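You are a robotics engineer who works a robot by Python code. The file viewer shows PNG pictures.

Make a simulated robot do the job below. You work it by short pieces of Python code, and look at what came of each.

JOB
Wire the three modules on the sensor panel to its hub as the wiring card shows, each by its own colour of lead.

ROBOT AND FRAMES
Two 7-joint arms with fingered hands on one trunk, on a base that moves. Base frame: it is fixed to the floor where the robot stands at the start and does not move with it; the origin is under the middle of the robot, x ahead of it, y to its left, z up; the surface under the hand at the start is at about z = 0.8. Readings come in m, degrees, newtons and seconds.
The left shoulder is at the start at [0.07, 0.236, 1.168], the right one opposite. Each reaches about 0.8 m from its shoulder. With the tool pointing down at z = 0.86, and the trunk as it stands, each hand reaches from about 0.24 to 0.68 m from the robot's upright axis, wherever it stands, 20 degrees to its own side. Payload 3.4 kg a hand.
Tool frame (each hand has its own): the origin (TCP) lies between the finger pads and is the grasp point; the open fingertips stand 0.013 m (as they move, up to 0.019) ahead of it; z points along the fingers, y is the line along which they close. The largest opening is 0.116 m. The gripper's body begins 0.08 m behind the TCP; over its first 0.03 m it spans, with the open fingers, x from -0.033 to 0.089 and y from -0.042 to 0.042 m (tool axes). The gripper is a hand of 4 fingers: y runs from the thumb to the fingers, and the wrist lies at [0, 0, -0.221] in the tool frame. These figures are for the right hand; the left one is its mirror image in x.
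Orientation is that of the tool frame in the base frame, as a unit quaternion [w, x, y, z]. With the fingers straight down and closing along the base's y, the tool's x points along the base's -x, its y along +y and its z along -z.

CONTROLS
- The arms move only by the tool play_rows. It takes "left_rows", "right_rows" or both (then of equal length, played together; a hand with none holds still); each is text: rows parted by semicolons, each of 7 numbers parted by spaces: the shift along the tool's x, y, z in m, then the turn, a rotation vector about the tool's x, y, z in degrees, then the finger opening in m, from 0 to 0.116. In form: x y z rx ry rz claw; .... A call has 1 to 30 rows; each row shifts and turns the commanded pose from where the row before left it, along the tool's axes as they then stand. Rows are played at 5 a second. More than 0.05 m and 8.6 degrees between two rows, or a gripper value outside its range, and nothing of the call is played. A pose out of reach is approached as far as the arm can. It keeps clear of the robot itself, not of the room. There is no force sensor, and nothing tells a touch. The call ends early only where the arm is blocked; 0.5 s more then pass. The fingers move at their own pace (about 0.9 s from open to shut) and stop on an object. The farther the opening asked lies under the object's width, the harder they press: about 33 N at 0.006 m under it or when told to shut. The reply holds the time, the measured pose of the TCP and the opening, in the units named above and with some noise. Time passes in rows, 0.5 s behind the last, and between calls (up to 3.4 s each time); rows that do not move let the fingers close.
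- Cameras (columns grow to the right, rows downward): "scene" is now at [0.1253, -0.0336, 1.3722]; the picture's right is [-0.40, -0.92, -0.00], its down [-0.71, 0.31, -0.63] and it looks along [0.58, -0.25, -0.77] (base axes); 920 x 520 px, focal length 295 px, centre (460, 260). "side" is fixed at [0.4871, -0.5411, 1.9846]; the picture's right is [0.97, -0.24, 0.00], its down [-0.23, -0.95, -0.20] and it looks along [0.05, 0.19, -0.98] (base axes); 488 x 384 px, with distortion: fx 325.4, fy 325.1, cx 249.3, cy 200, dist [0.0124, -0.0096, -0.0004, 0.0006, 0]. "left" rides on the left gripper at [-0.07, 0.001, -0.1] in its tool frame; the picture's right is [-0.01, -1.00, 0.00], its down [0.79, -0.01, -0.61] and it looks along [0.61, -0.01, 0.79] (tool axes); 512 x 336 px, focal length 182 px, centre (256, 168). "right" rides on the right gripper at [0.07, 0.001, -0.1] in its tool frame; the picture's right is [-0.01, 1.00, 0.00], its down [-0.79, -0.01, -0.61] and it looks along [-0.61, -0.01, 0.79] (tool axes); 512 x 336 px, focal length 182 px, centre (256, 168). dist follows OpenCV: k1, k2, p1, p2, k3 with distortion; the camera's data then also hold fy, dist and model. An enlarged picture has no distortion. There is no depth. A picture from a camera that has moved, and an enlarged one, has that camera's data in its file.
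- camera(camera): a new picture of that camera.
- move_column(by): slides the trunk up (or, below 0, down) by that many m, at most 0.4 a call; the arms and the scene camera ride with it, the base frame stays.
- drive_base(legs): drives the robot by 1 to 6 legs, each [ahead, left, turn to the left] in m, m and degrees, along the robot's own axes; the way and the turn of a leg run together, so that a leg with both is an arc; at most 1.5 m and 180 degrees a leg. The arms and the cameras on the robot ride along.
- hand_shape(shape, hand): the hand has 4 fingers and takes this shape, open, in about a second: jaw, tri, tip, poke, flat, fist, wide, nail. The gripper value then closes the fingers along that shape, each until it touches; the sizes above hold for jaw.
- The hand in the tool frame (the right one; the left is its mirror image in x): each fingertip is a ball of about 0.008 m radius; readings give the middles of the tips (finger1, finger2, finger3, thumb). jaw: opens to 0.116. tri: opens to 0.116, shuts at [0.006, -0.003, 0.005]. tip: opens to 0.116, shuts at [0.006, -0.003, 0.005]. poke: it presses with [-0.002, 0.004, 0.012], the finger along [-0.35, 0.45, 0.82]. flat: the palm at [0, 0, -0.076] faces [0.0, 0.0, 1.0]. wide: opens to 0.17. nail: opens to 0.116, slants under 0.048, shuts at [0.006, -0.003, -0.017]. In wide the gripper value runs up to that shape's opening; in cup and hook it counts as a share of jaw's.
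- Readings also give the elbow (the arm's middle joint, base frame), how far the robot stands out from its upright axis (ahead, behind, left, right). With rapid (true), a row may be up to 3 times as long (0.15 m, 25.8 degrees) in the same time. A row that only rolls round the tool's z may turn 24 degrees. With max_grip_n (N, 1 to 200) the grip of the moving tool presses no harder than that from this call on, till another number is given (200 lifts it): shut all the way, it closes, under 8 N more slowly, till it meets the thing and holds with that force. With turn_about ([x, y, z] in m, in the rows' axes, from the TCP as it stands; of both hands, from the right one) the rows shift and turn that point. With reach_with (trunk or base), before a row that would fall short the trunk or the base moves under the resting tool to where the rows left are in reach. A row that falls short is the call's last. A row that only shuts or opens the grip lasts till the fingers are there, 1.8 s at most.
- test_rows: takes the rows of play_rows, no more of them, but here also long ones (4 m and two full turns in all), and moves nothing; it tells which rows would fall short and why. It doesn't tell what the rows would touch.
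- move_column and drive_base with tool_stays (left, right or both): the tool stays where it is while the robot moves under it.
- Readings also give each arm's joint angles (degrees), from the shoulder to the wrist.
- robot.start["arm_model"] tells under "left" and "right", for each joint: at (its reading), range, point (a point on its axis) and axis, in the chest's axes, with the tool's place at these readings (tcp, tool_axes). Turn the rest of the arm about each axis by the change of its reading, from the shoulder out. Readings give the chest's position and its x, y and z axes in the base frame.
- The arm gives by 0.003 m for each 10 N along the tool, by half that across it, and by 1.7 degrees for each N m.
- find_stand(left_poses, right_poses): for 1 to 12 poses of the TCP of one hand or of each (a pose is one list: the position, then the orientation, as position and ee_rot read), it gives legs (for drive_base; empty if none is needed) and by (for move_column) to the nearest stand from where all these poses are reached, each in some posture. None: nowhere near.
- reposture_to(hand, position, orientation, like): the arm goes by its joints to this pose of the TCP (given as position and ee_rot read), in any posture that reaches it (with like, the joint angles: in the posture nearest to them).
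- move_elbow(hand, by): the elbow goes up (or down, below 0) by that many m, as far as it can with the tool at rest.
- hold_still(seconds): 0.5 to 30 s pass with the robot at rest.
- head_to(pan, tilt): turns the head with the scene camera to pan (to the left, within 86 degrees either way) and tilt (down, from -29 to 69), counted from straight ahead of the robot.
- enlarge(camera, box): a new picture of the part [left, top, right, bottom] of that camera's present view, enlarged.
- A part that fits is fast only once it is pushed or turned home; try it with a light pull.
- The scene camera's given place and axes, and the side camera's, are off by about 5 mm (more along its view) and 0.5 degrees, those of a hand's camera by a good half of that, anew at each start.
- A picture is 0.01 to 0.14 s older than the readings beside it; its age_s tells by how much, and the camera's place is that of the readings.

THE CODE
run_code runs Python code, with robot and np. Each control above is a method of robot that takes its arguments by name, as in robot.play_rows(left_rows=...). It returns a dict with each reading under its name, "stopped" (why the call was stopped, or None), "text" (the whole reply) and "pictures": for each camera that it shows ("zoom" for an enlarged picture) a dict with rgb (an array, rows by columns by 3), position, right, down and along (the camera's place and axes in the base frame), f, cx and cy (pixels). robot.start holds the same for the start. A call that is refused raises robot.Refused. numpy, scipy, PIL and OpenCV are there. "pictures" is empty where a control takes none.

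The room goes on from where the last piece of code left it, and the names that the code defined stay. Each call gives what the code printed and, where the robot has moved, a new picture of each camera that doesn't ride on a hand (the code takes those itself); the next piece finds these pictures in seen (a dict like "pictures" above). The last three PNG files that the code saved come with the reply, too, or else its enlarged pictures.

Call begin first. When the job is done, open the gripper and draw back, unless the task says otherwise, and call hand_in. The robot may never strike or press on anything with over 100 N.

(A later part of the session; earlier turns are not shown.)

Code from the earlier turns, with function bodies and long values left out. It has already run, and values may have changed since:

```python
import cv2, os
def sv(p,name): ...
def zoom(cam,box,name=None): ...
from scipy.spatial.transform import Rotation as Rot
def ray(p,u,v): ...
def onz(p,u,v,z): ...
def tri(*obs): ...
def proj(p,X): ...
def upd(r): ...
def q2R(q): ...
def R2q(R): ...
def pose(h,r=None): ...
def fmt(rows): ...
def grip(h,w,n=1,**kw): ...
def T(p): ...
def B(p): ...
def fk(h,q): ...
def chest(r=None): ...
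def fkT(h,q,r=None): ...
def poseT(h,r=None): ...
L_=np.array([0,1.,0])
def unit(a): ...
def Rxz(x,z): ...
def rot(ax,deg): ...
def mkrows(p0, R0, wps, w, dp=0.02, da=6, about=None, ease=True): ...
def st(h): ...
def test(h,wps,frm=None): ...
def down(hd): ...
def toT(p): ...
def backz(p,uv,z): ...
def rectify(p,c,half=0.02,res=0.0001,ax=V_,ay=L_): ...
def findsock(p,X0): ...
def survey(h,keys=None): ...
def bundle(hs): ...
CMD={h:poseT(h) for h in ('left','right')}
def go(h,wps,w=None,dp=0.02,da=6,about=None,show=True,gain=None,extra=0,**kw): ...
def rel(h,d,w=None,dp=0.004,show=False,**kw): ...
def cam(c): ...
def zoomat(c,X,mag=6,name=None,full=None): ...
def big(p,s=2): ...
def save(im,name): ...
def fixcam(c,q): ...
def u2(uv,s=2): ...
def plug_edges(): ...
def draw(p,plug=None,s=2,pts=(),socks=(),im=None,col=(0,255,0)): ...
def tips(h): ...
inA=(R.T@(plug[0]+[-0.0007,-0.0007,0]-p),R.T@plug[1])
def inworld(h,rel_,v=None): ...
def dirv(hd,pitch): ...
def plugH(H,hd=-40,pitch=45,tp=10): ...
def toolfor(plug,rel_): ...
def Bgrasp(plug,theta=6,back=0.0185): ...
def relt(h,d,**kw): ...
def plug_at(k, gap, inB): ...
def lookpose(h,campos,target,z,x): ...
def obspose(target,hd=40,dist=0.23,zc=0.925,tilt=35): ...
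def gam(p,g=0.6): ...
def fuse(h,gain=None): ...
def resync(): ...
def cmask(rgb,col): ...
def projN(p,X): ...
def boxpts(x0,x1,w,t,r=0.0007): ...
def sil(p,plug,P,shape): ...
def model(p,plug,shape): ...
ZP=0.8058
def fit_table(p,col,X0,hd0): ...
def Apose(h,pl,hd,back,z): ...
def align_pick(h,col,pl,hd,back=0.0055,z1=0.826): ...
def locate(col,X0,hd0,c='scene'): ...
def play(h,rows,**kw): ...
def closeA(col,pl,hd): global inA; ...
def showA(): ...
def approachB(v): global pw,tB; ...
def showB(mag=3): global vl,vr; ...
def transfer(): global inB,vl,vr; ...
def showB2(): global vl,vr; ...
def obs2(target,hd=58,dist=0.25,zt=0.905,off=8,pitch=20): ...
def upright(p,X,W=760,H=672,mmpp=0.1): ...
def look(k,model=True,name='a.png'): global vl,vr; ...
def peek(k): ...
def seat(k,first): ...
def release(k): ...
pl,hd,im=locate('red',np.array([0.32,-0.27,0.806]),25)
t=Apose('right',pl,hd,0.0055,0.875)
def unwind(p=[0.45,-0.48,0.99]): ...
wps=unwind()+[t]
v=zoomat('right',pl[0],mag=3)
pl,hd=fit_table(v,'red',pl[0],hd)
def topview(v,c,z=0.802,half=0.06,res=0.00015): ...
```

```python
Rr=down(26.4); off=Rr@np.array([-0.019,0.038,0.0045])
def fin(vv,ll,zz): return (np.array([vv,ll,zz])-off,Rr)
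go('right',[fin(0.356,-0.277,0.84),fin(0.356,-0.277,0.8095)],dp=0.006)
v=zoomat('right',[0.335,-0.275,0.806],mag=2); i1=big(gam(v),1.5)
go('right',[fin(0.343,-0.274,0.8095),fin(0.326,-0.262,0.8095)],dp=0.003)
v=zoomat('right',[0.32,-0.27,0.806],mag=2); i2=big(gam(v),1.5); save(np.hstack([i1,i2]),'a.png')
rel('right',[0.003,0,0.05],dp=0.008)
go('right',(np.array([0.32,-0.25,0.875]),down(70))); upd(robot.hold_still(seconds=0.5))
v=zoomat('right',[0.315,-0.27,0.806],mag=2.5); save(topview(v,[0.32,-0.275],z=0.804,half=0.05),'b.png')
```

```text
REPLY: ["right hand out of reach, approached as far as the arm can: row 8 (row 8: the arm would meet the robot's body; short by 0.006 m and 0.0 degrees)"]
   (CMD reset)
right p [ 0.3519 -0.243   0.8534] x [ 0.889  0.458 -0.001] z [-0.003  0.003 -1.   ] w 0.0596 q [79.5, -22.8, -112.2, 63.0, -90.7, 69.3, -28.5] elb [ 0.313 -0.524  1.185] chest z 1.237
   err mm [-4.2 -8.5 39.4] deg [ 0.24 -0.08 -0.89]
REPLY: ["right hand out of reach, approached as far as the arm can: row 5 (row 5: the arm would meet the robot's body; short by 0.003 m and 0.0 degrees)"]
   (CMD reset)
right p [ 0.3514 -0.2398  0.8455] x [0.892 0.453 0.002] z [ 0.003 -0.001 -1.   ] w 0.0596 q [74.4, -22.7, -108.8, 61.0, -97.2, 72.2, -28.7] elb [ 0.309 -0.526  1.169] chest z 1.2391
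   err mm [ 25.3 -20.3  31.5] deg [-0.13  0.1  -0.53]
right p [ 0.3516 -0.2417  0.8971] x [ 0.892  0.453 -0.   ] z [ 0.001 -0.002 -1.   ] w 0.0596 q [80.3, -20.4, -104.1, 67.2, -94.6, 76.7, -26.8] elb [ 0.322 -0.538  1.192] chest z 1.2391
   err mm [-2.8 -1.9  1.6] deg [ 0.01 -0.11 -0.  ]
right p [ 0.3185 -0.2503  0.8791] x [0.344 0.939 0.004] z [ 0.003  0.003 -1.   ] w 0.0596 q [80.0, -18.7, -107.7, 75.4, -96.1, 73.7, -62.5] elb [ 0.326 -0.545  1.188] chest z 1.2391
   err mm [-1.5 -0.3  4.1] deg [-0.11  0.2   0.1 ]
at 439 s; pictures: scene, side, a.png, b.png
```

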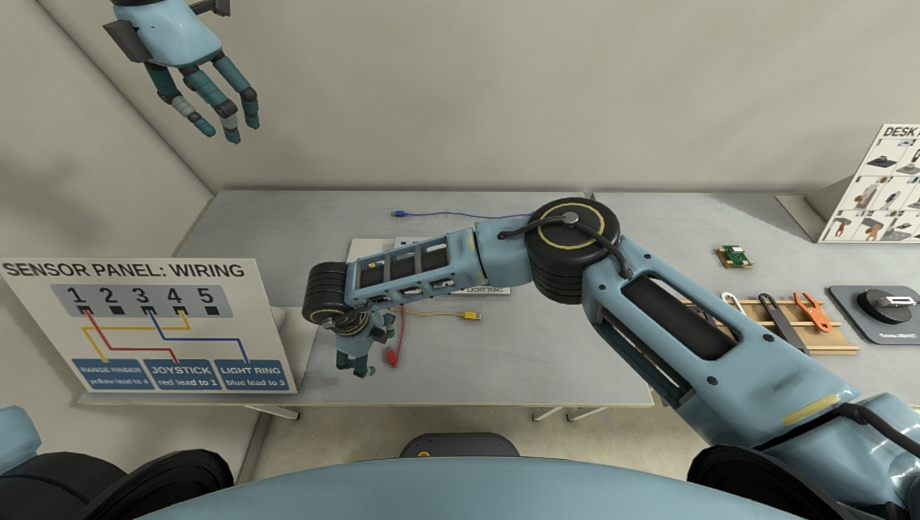

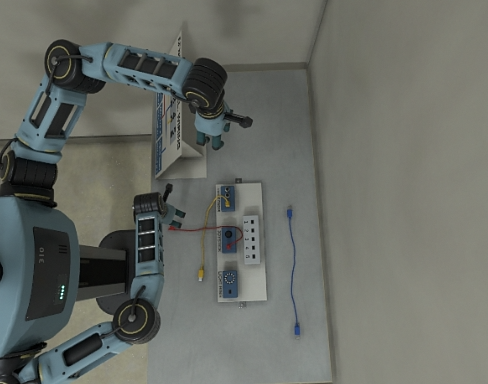

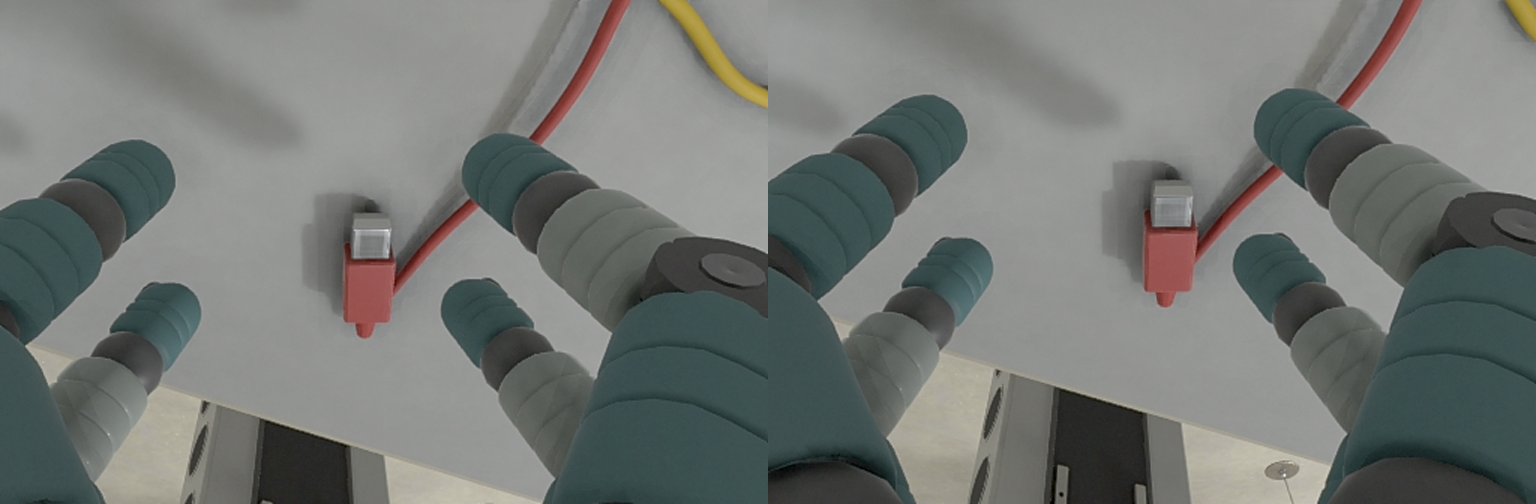

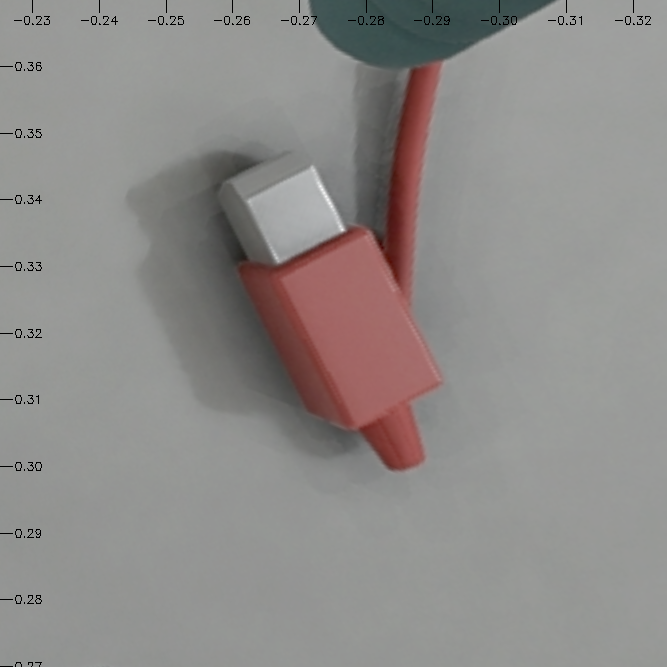

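```python
class Short(Exception): pass
_go=go
def go(h,wps,**kw):
    r=_go(h,wps,**kw)
    if r.get('stopped') or 'out of reach' in r['text']: raise Short(h)
    return r
def rel(h,d,w=None,dp=0.004,show=False,**kw):
    p0,R0=CMD[h]; return go(h,(p0+np.array(d,float),R0),w=w,dp=dp,show=show,gain=0,**kw)
go('right',(np.array([0.34,-0.36,0.90]),down(26.4)))
upd(robot.drive_base(legs=[[0,0.10,0]])); resync()
go('right',fin(0.356,-0.277,0.86)); upd(robot.hold_still(seconds=0.5))
v=zoomat('right',[0.33,-0.27,0.806],mag=3); pl,hd=fit_table(v,'red',np.array([0.3336,-0.2706]),26.4)
d=pl[0]-[0.3336,-0.2706,ZP]; print(d)
test('right',[fin(0.356,-0.277,0.8095),fin(0.326,-0.262,0.8095)])
```

```text
right p [ 0.34   -0.3616  0.9014] x [ 0.893  0.449 -0.002] z [-0.002 -0.001 -1.   ] w 0.0596 q [85.4, 4.8, -106.7, 101.1, -98.2, 74.2, -17.5] elb [ 0.352 -0.653  1.21 ] chest z 1.2403
   err mm [ 0.  -1.6  1.4] deg [ 0.01 -0.11 -0.3 ]
robot [ 0.0024 -0.3293] 1.0
right p [ 0.3562 -0.2328  0.8637] x [ 0.893  0.449 -0.002] z [-0.002 -0.001 -1.   ] w 0.0596 q [80.7, -1.7, -108.7, 88.6, -99.3, 71.6, -22.4] elb [ 0.347 -0.524  1.187] chest z 1.2391
   err mm [ 0.1  1.7 -0.8] deg [ 0.01 -0.11 -0.3 ]
fit [ 0.3333 -0.2701  0.8058] hd 26.2 res 0.54
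[-0.0003  0.0005  0.    ]
every row is in reach
right fingertips at the last pose, as now bent (base frame): [[0.301, -0.316, 0.809], [0.265, -0.325, 0.81], [0.246, -0.251, 0.809], [0.283, -0.242, 0.809]]
at 445 s; pictures: scene, side, 711_zoom.png
```

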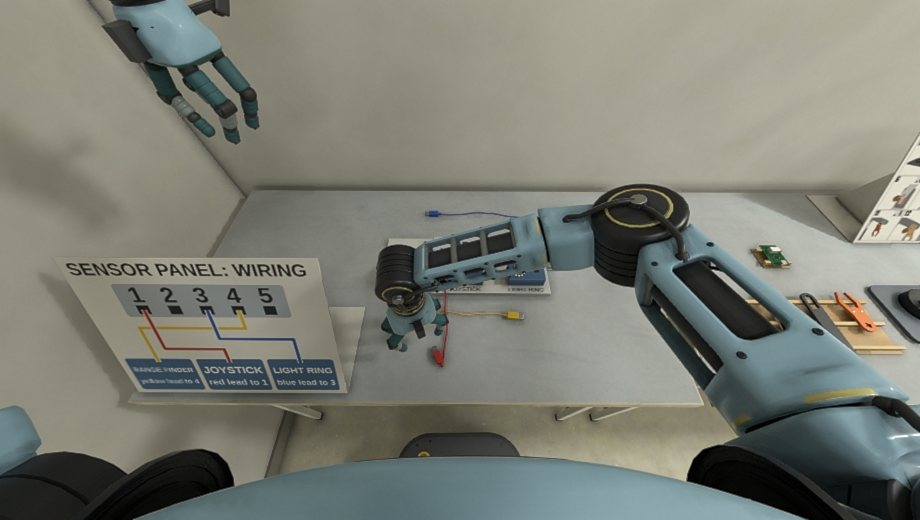

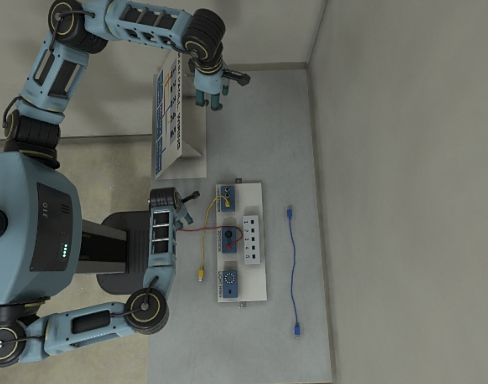

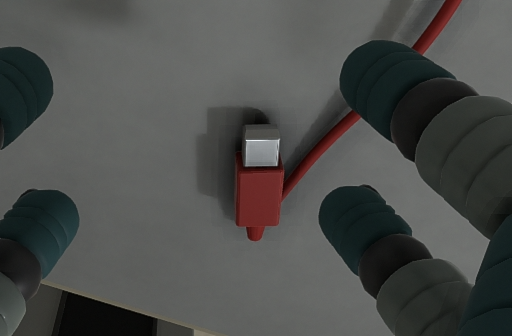

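```python
go('right',[fin(0.357,-0.277,0.83),fin(0.357,-0.277,0.810)],dp=0.005)
v=zoomat('right',[0.335,-0.275,0.806],mag=2); i1=big(gam(v),1.5)
go('right',[fin(0.343,-0.274,0.810),fin(0.326,-0.262,0.810)],dp=0.003)
v=zoomat('right',[0.32,-0.27,0.806],mag=2); i2=big(gam(v),1.5); save(np.hstack([i1,i2]),'a.png')
rel('right',[0.003,0,0.05],dp=0.008)
go('right',(np.array([0.32,-0.255,0.875]),down(70))); upd(robot.hold_still(seconds=0.5))
v=zoomat('right',[0.315,-0.27,0.806],mag=2.5); save(topview(v,[0.32,-0.275],z=0.804,half=0.05),'b.png')
```

```text
right p [ 0.3569 -0.235   0.8141] x [ 0.897  0.442 -0.002] z [-0.001 -0.003 -1.   ] w 0.0596 q [75.4, -3.6, -112.6, 82.2, -102.6, 67.2, -23.9] elb [ 0.34  -0.517  1.16 ] chest z 1.2391
   err mm [-0.3 -0.5 -0.4] deg [-0.1  -0.13  0.15]
right p [ 0.3278 -0.2188  0.8149] x [ 0.897  0.442 -0.002] z [-0.001 -0.003 -1.   ] w 0.0596 q [74.6, -6.6, -113.2, 84.2, -104.2, 67.9, -18.5] elb [ 0.338 -0.498  1.159] chest z 1.2391
   err mm [1.6 0.7 0.4] deg [-0.1  -0.13  0.15]
right p [ 0.3186 -0.2534  0.8742] x [0.344 0.939 0.004] z [ 0.002  0.004 -1.   ] w 0.0596 q [84.6, 2.0, -111.0, 100.9, -100.2, 70.2, -57.2] elb [ 0.352 -0.539  1.203] chest z 1.2391
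   err mm [-1.4  1.6 -0.8] deg [-0.01  0.26  0.1 ]
at 457 s; pictures: scene, side, a.png, b.png
```

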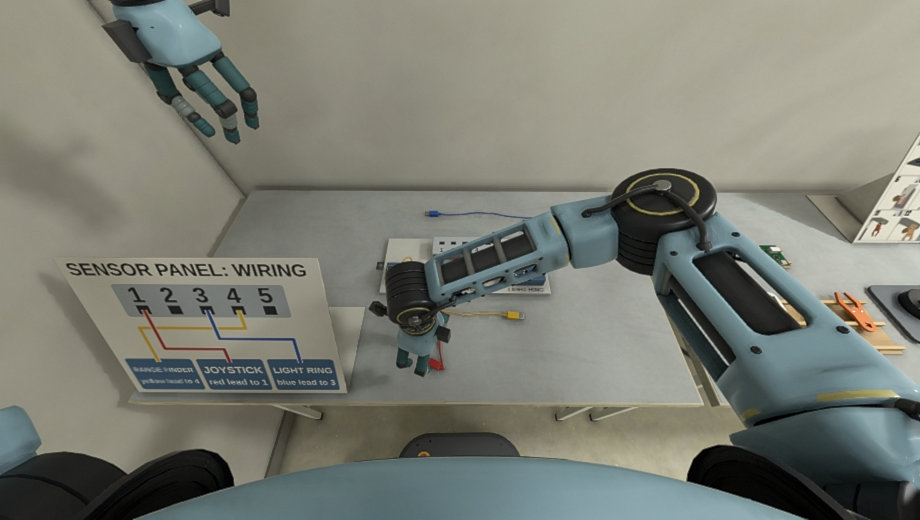

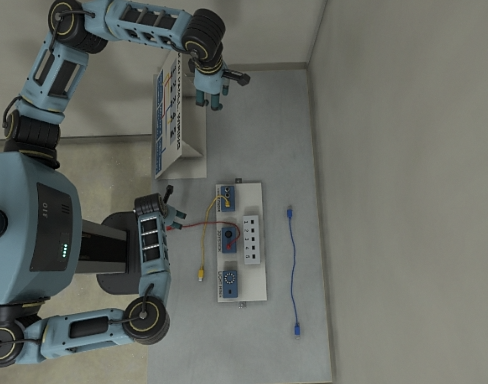

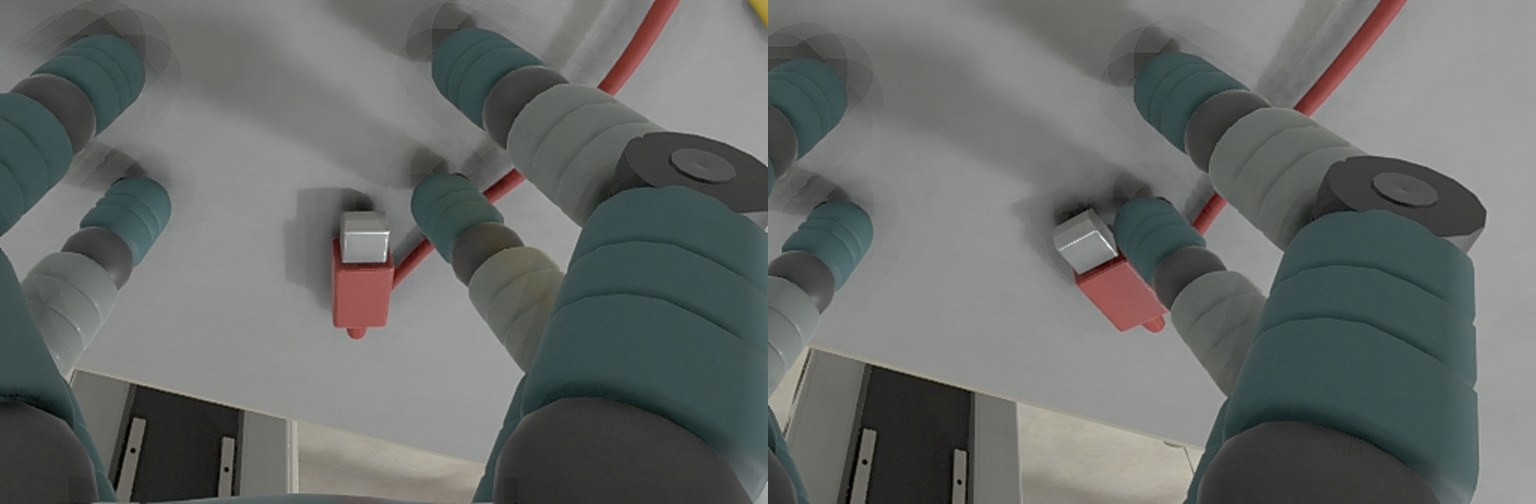

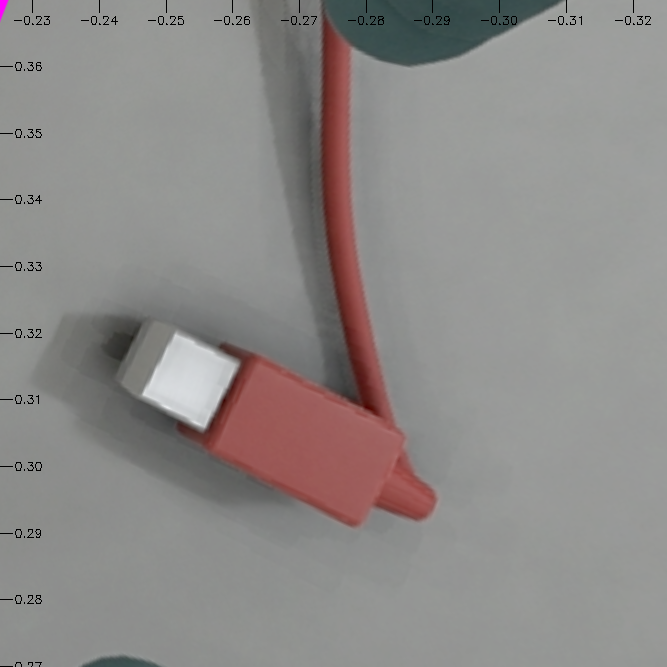

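```python
Rr=down(70); off=Rr@np.array([-0.019,0.038,0.0045])
go('right',[fin(0.336,-0.256,0.84),fin(0.336,-0.256,0.8095)],dp=0.006)
go('right',[fin(0.336,-0.305,0.8095)],dp=0.004)
v=zoomat('right',[0.31,-0.29,0.806],mag=2); save(big(gam(v),1.5),'a.png')
rel('right',[0,0.012,0.0],dp=0.004); rel('right',[0,0.01,0.05],dp=0.008)
go('right',(np.array([0.315,-0.28,0.875]),down(80))); upd(robot.hold_still(seconds=0.5))
v=zoomat('right',[0.315,-0.29,0.806],mag=2.5); save(topview(v,[0.315,-0.29],z=0.804,half=0.05),'b.png')
```

```text
right p [ 0.3055 -0.2249  0.8143] x [0.344 0.939 0.003] z [ 0.     0.003 -1.   ] w 0.0596 q [76.7, -6.5, -115.9, 89.3, -104.4, 66.0, -57.1] elb [ 0.337 -0.502  1.166] chest z 1.2391
   err mm [-1.3  0.3  0.3] deg [0.04 0.16 0.1 ]
right p [ 0.3061 -0.2747  0.814 ] x [0.344 0.939 0.003] z [ 0.     0.003 -1.   ] w 0.0596 q [79.3, 2.5, -118.2, 99.6, -107.2, 64.2, -55.1] elb [ 0.345 -0.548  1.177] chest z 1.2391
   err mm [-0.7 -0.5 -0. ] deg [0.04 0.16 0.1 ]
right p [ 0.3161 -0.2802  0.8758] x [0.179 0.984 0.003] z [-0.     0.003 -1.   ] w 0.0596 q [86.4, 6.3, -112.7, 106.5, -100.9, 68.9, -65.7] elb [ 0.355 -0.559  1.208] chest z 1.2391
   err mm [ 1.1 -0.2  0.8] deg [0.03 0.16 0.33]
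at 469 s; pictures: scene, side, a.png, b.png
```

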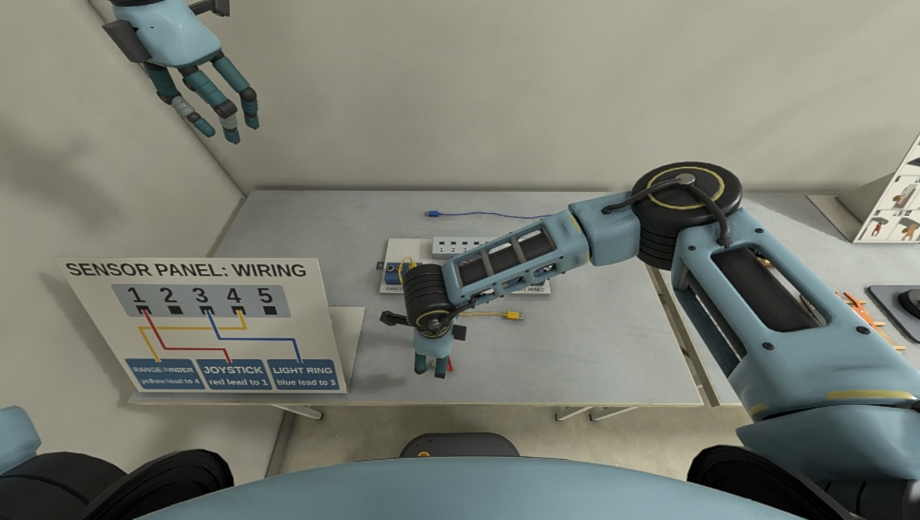

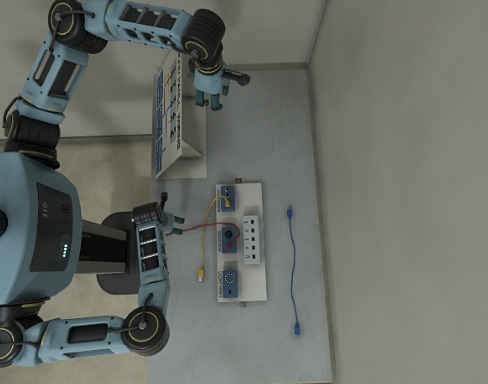

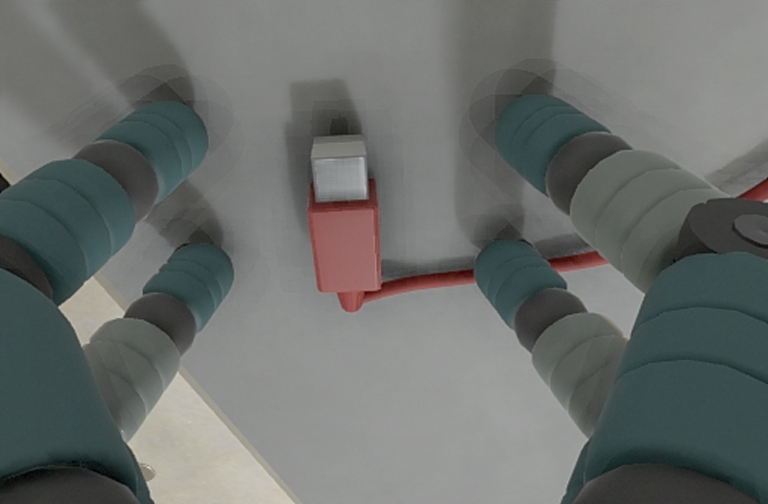

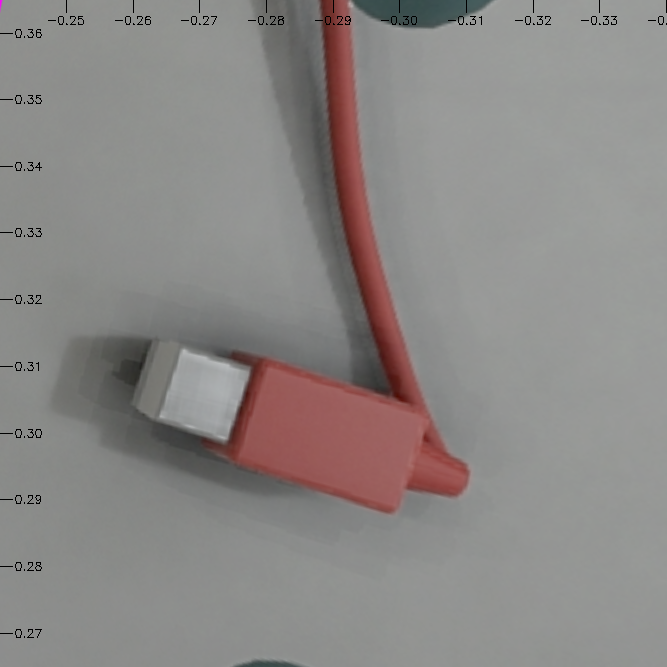

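```python
def align_pick(h,col,pl,hd,back=0.0055,z1=0.83,slide=0.0,w=0.036):
    t=Apose(h,pl,hd,back-slide,z1); go(h,t,w=w,dp=0.012,show=False); upd(robot.hold_still(seconds=0.5))
    v=zoomat(h,pl[0]-0.008*pl[1][:,0],mag=3); pl,hd=fit_table(v,col,pl[0],hd)
    t=Apose(h,pl,hd,back-slide,0.8140); p,R=v['tool']; d=t[0]-p; dR=t[1]@R.T
    print('move',(d*1000).round(1),np.degrees(Rot.from_matrix(dR).as_rotvec()).round(1))
    pc,Rc=CMD[h]; go(h,[(pc+[d[0],d[1],-0.002],dR@Rc),(pc+d,dR@Rc)],dp=0.003,gain=0)
    if slide: rel(h,-slide*pl[1][:,0],dp=0.002)
    v2=zoomat(h,pl[0]-0.008*pl[1][:,0],mag=3)
    return pl,hd,np.hstack([draw(gam(v),pl,pts=[],s=1.5),draw(gam(v2),pl,pts=tips(h),s=1.5)])
v=zoomat('right',[0.30,-0.28,0.806],mag=4); pl,hd=fit_table(v,'red',np.array([0.3045,-0.274]),74)
pl,hd,im=align_pick('right','red',pl,hd,slide=0.010,w=0.030); save(im,'a.png')
```

```text
fit [ 0.3049 -0.2741  0.8058] hd 72.2 res 0.45
fit [ 0.306  -0.274   0.8058] hd 71.7 res 0.26
move [  1.    0.6 -15.7] [ 0.1 -0.2 -0.7]
right p [ 0.3125 -0.2521  0.8138] x [0.32  0.947 0.001] z [ 0.003 -0.    -1.   ] w 0.0301 q [78.0, -1.7, -116.7, 93.8, -105.6, 65.2, -58.6] elb [ 0.339 -0.525  1.169] chest z 1.2391
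   err mm [-0.8 -1.  -0.4] deg [-0.03 -0.13  0.21]
at 475 s; pictures: scene, side, a.png
```

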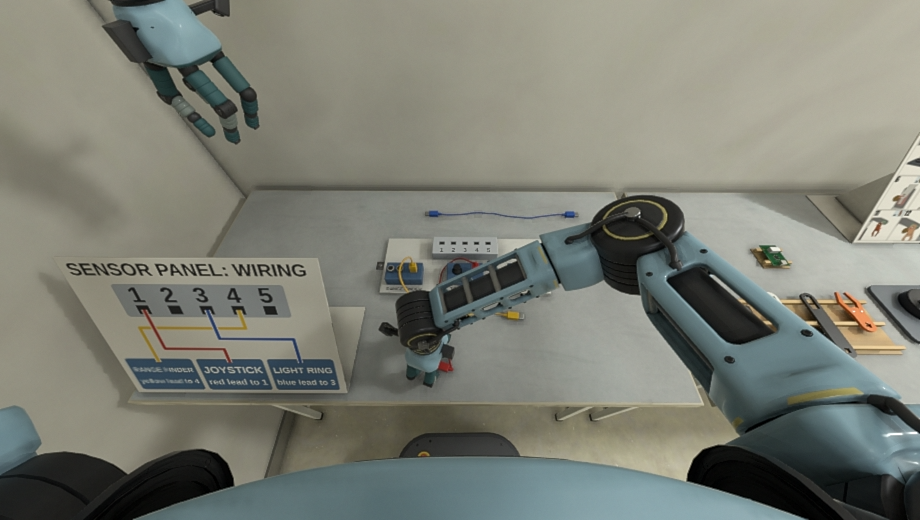

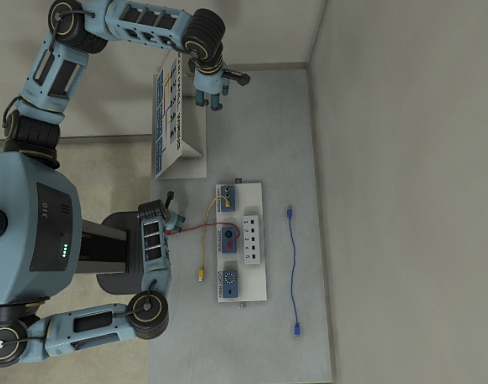

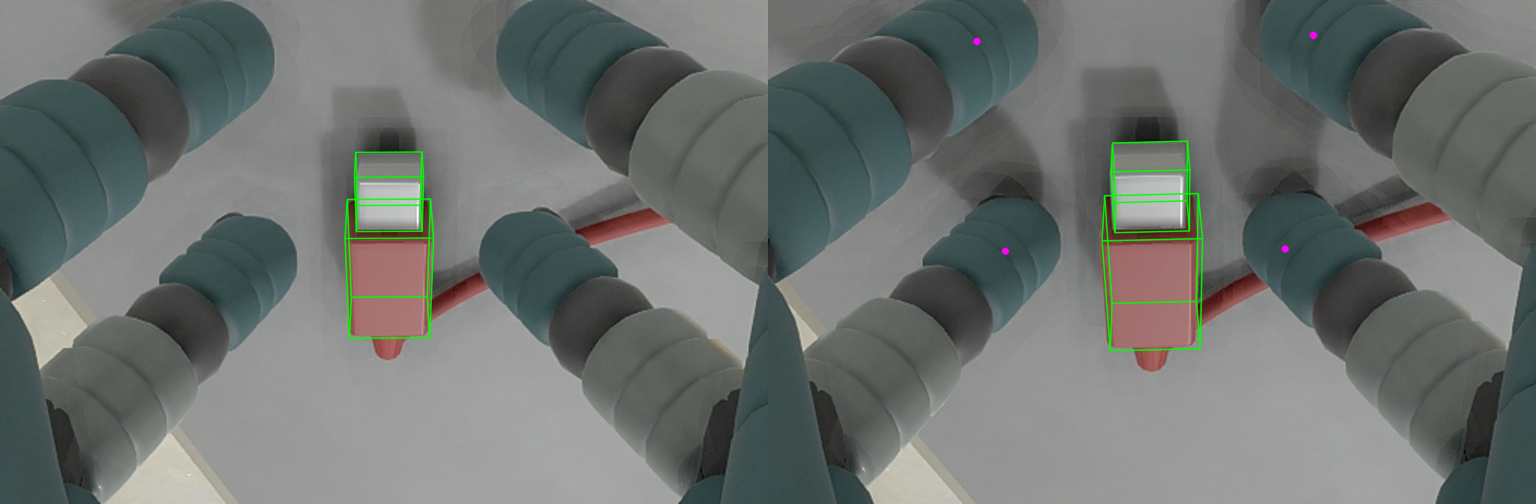

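```python
i1=closeA('red',pl,hd)
go('right',[(np.array([0.35,-0.26,0.93]),down(50)),(np.array([0.43,-0.28,1.04]),down(20))],dp=0.012,da=5)
upd(robot.hold_still(seconds=0.5))
v,i2=showA(); save(np.hstack([i1,i2]),'a.png')
zoomat('scene',[0.5,-0.31,0.9],mag=3,name='b.png'); zoomat('side',[0.5,-0.31,0.9],mag=4,name='c.png');
```

```text
0.008 [[0.0195, 0.0102, 0.0034], [-0.0196, 0.0153, 0.0064], [-0.0187, -0.0145, 0.0045], [0.0188, -0.0118, 0.0048]]
fit [ 0.3064 -0.2738  0.8058] hd 70.9 res 0.29
inA [-0.0132  0.0005  0.009 ] [0.4 0.1 0.5]
right p [ 0.4296 -0.2799  1.04  ] x [0.94  0.341 0.004] z [ 0.004  0.001 -1.   ] w 0.0082 q [98.0, 10.0, -94.4, 91.0, -82.6, 86.7, -28.4] elb [ 0.353 -0.578  1.275] chest z 1.2391
   err mm [-0.4  0.1 -0. ] deg [-0.02  0.23  0.09]
at 485 s; pictures: scene, side, a.png, b.png, c.png
```

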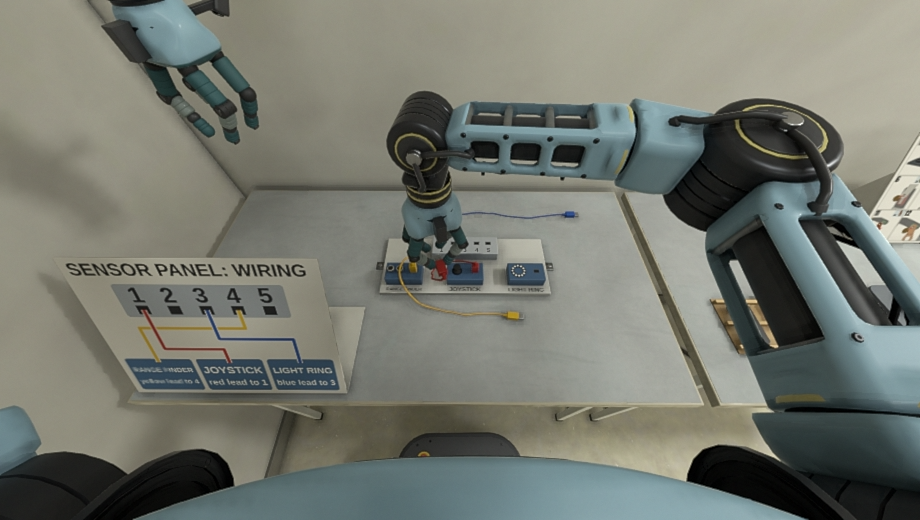

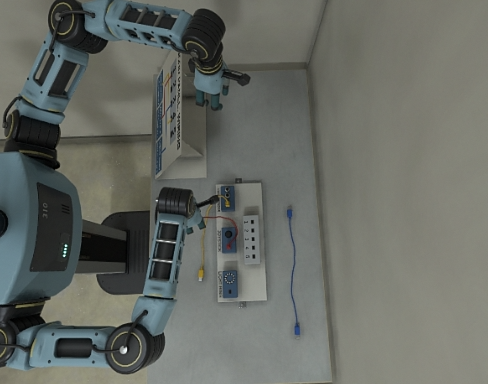

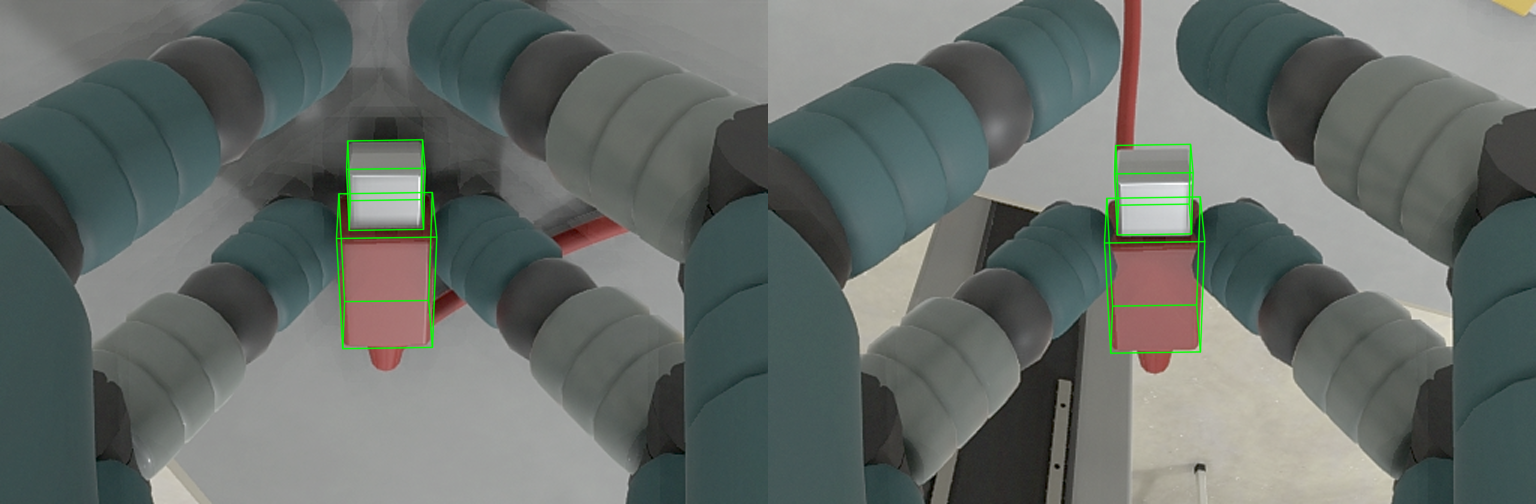

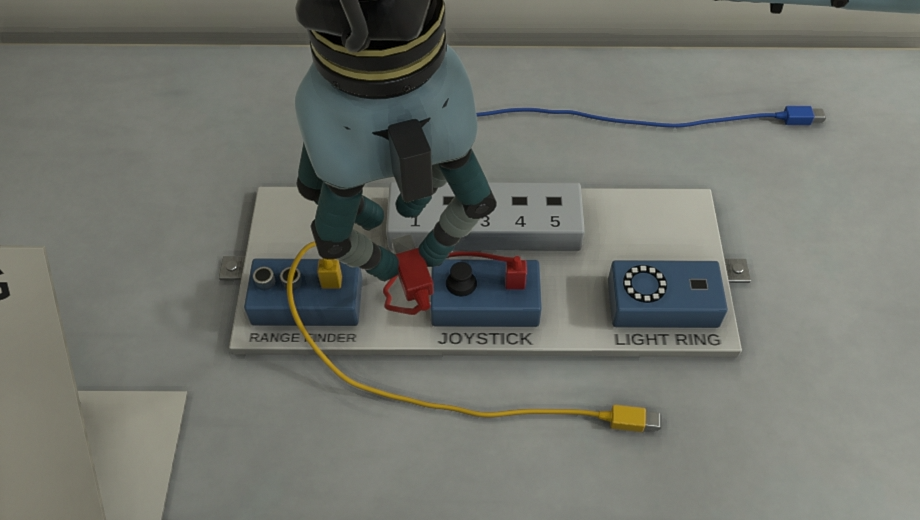

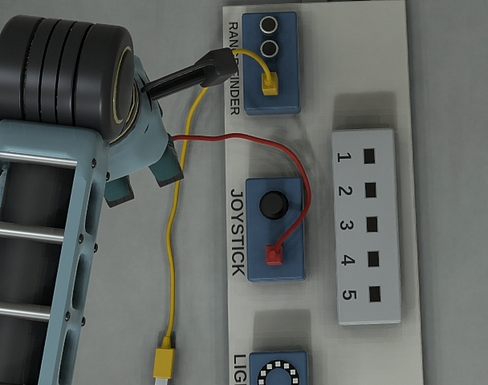

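```python
go('right',(np.array([0.50,-0.36,1.08]),down(0)),dp=0.012)
r=upd(robot.drive_base(legs=[[0,-0.10,0],[0.08,0,0]],tool_stays='right')); resync(); st('right'); st('left')
pH=plugH([0.56,-0.49,1.05],hd=-48); tA=toolfor(pH,inA); tB=Bgrasp(pH)
test('right',[tA])
```

```text
right p [ 0.5003 -0.36    1.0805] x [ 1.     0.005 -0.   ] z [-0.     0.004 -1.   ] w 0.0083 q [102.3, 19.9, -94.4, 84.0, -78.4, 90.8, -25.5] elb [ 0.342 -0.627  1.294] chest z 1.2373
   err mm [0.3 0.  0.5] deg [ 0.23 -0.02 -0.29]
robot [ 0.0873 -0.4262] 0.6999999999999993
right p [ 0.5003 -0.3596  1.0804] x [ 1.    -0.007  0.004] z [ 0.004  0.    -1.   ] w 0.0082 q [103.1, 6.8, -92.1, 89.0, -77.5, 89.5, -6.8] elb [ 0.431 -0.659  1.299] chest z 1.2376
left p [ 0.5981 -0.0974  1.2214] x [-0.939  0.345  0.001] z [-0.002 -0.002 -1.   ] w 0.0265 q [130.6, 46.7, -114.6, 74.4, -65.7, 103.2, -86.5] elb [ 0.317 -0.004  1.363] chest z 1.2376
every row is in reach
right fingertips at the last pose, as now bent (base frame): [[0.448, -0.613, 1.021], [0.434, -0.589, 1.046], [0.447, -0.602, 1.065], [0.46, -0.625, 1.037]]
at 493 s; pictures: scene, side
```

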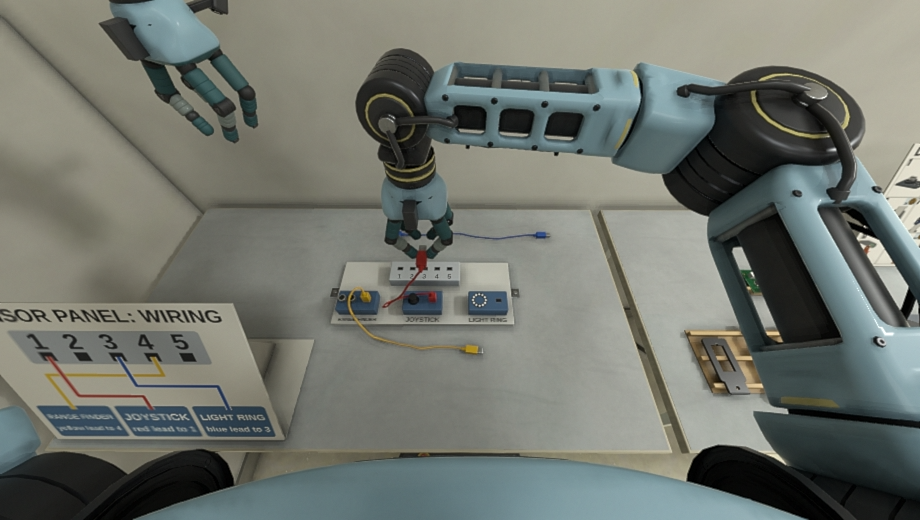

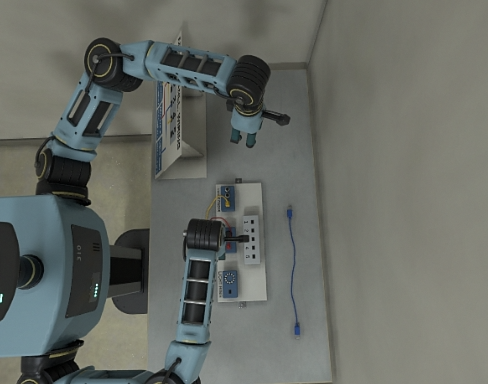

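```python
go('right',tA,dp=0.012,da=4); upd(robot.hold_still(seconds=1))
v,i2=showA(); save(i2,'a.png')
zoomat('scene',[0.52,-0.42,0.98],mag=2.5,name='b.png'); zoomat('side',[0.53,-0.40,0.97],mag=4,name='c.png');
```

```text
right p [ 0.5611 -0.5036  1.0424] x [ 0.478 -0.527 -0.703] z [ 0.643  0.755 -0.128] w 0.0083 q [8.9, 62.3, -37.4, 128.2, -146.3, 5.4, 63.6] elb [ 0.208 -0.891  1.1  ] chest z 1.2383
   err mm [0.3 0.4 0.2] deg [-0.18  0.    0.1 ]
at 502 s; pictures: scene, side, a.png, b.png, c.png
```

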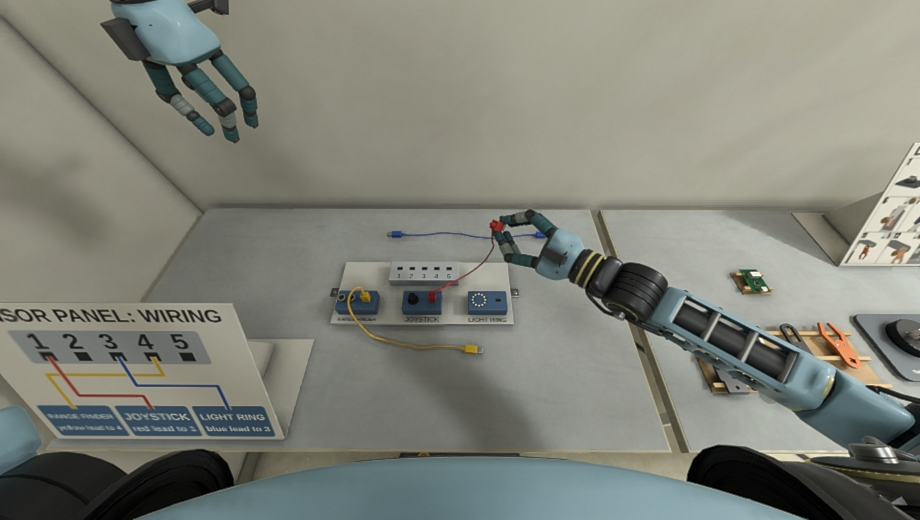

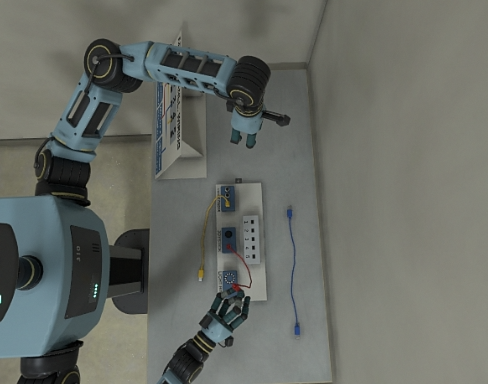

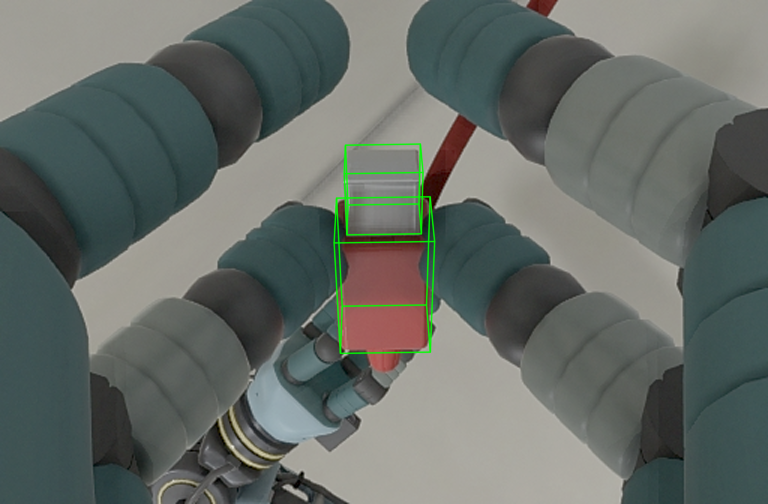

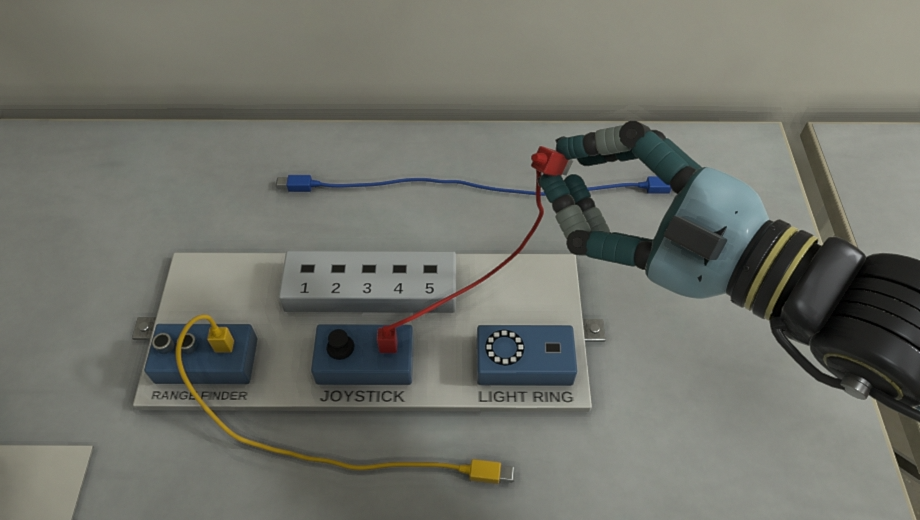

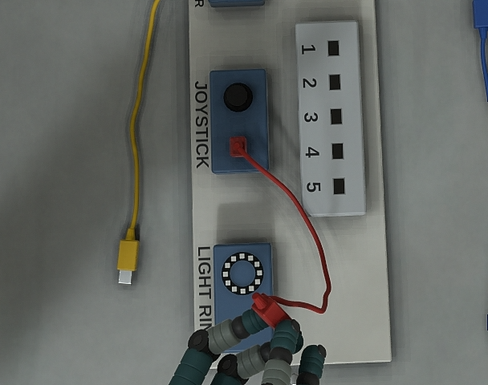

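```python
pH=plugH([0.61,-0.52,1.08],hd=-42,pitch=28); tA=toolfor(pH,inA); tB=Bgrasp(pH)
go('right',tA,dp=0.01,da=4); upd(robot.hold_still(seconds=1))
v,i2=showA(); save(i2,'a.png')
zoomat('scene',[0.58,-0.48,1.04],mag=4,name='b.png'); zoomat('side',[0.58,-0.48,1.04],mag=5,name='c.png');
test('left',[(tB[0]-0.07*tB[1][:,2]-0.06*tB[1][:,0],tB[1]),tB])
```

```text
right p [ 0.613  -0.5347  1.0766] x [ 0.66  -0.588 -0.467] z [ 0.592  0.79  -0.158] w 0.0082 q [66.0, 72.5, -87.2, 118.2, -148.4, -6.9, 69.3] elb [ 0.266 -0.912  1.195] chest z 1.2383
   err mm [-0.6  0.3  0.9] deg [-0.08 -0.12  0.27]
every row is in reach
left fingertips at the last pose, as now bent (base frame): [[0.507, -0.616, 1.119], [0.494, -0.609, 1.085], [0.462, -0.636, 1.091], [0.475, -0.642, 1.126]]
at 505 s; pictures: scene, side, a.png, b.png, c.png
```

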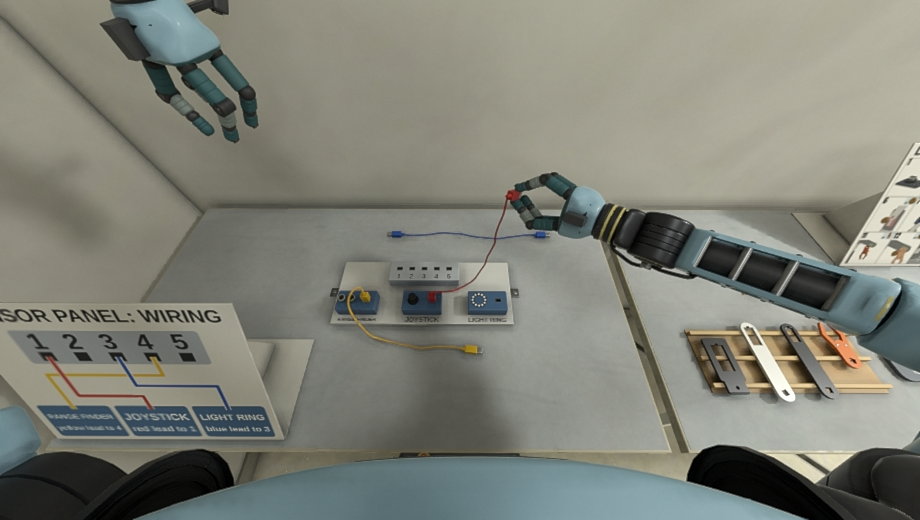

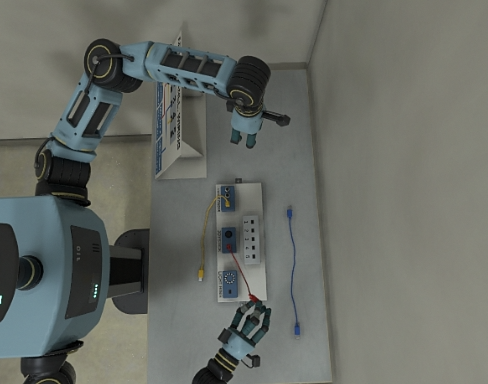

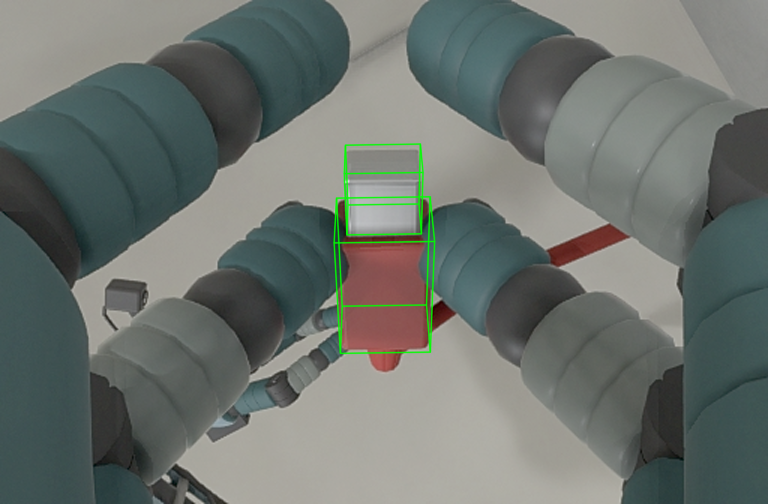

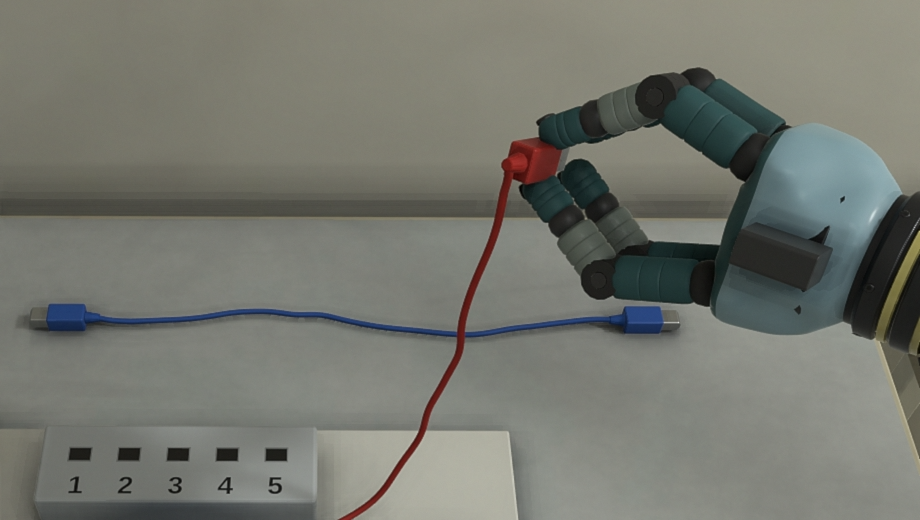

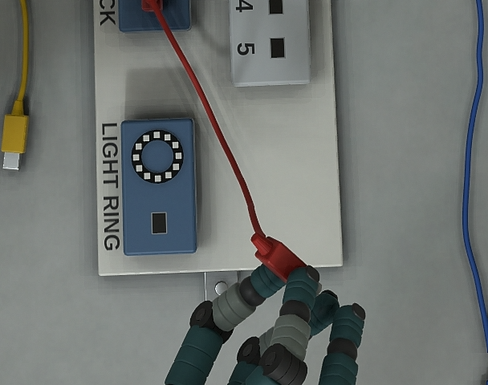

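```python
go('left',(np.array([0.56,-0.33,1.22]),rot(L_,-30)@down(160)),w=0.028)
approachB(v)
```

```text
left p [ 0.5593 -0.33    1.219 ] x [-0.816  0.342 -0.466] z [ 0.496  0.002 -0.868] w 0.0281 q [137.9, 34.5, -107.9, 112.3, -78.8, 77.4, -36.5] elb [ 0.32  -0.054  1.409] chest z 1.2372
   err mm [-0.7 -0.  -1. ] deg [-0.04  0.28 -0.01]
left p [ 0.5754 -0.4746  1.1904] x [-0.393  0.118 -0.912] z [ 0.702 -0.603 -0.38 ] w 0.0281 q [117.2, 35.9, -107.4, 127.6, -144.7, 43.4, 5.8] elb [ 0.365 -0.046  1.336] chest z 1.2358
   err mm [-1.2 -0.6  0.7] deg [ 0.13  0.02 -0.01]
left p [ 0.5847 -0.4943  1.1165] x [-0.392  0.119 -0.912] z [ 0.703 -0.601 -0.38 ] w 0.0281 q [103.8, 30.5, -109.4, 123.5, -161.6, 46.4, 11.7] elb [ 0.394 -0.067  1.288] chest z 1.2382
   err mm [ 0.  -0.3 -1.4] deg [0.04 0.05 0.05]
plug in B [19.9 -0.2 46.4]
at 514 s; pictures: scene, side, a.png
```

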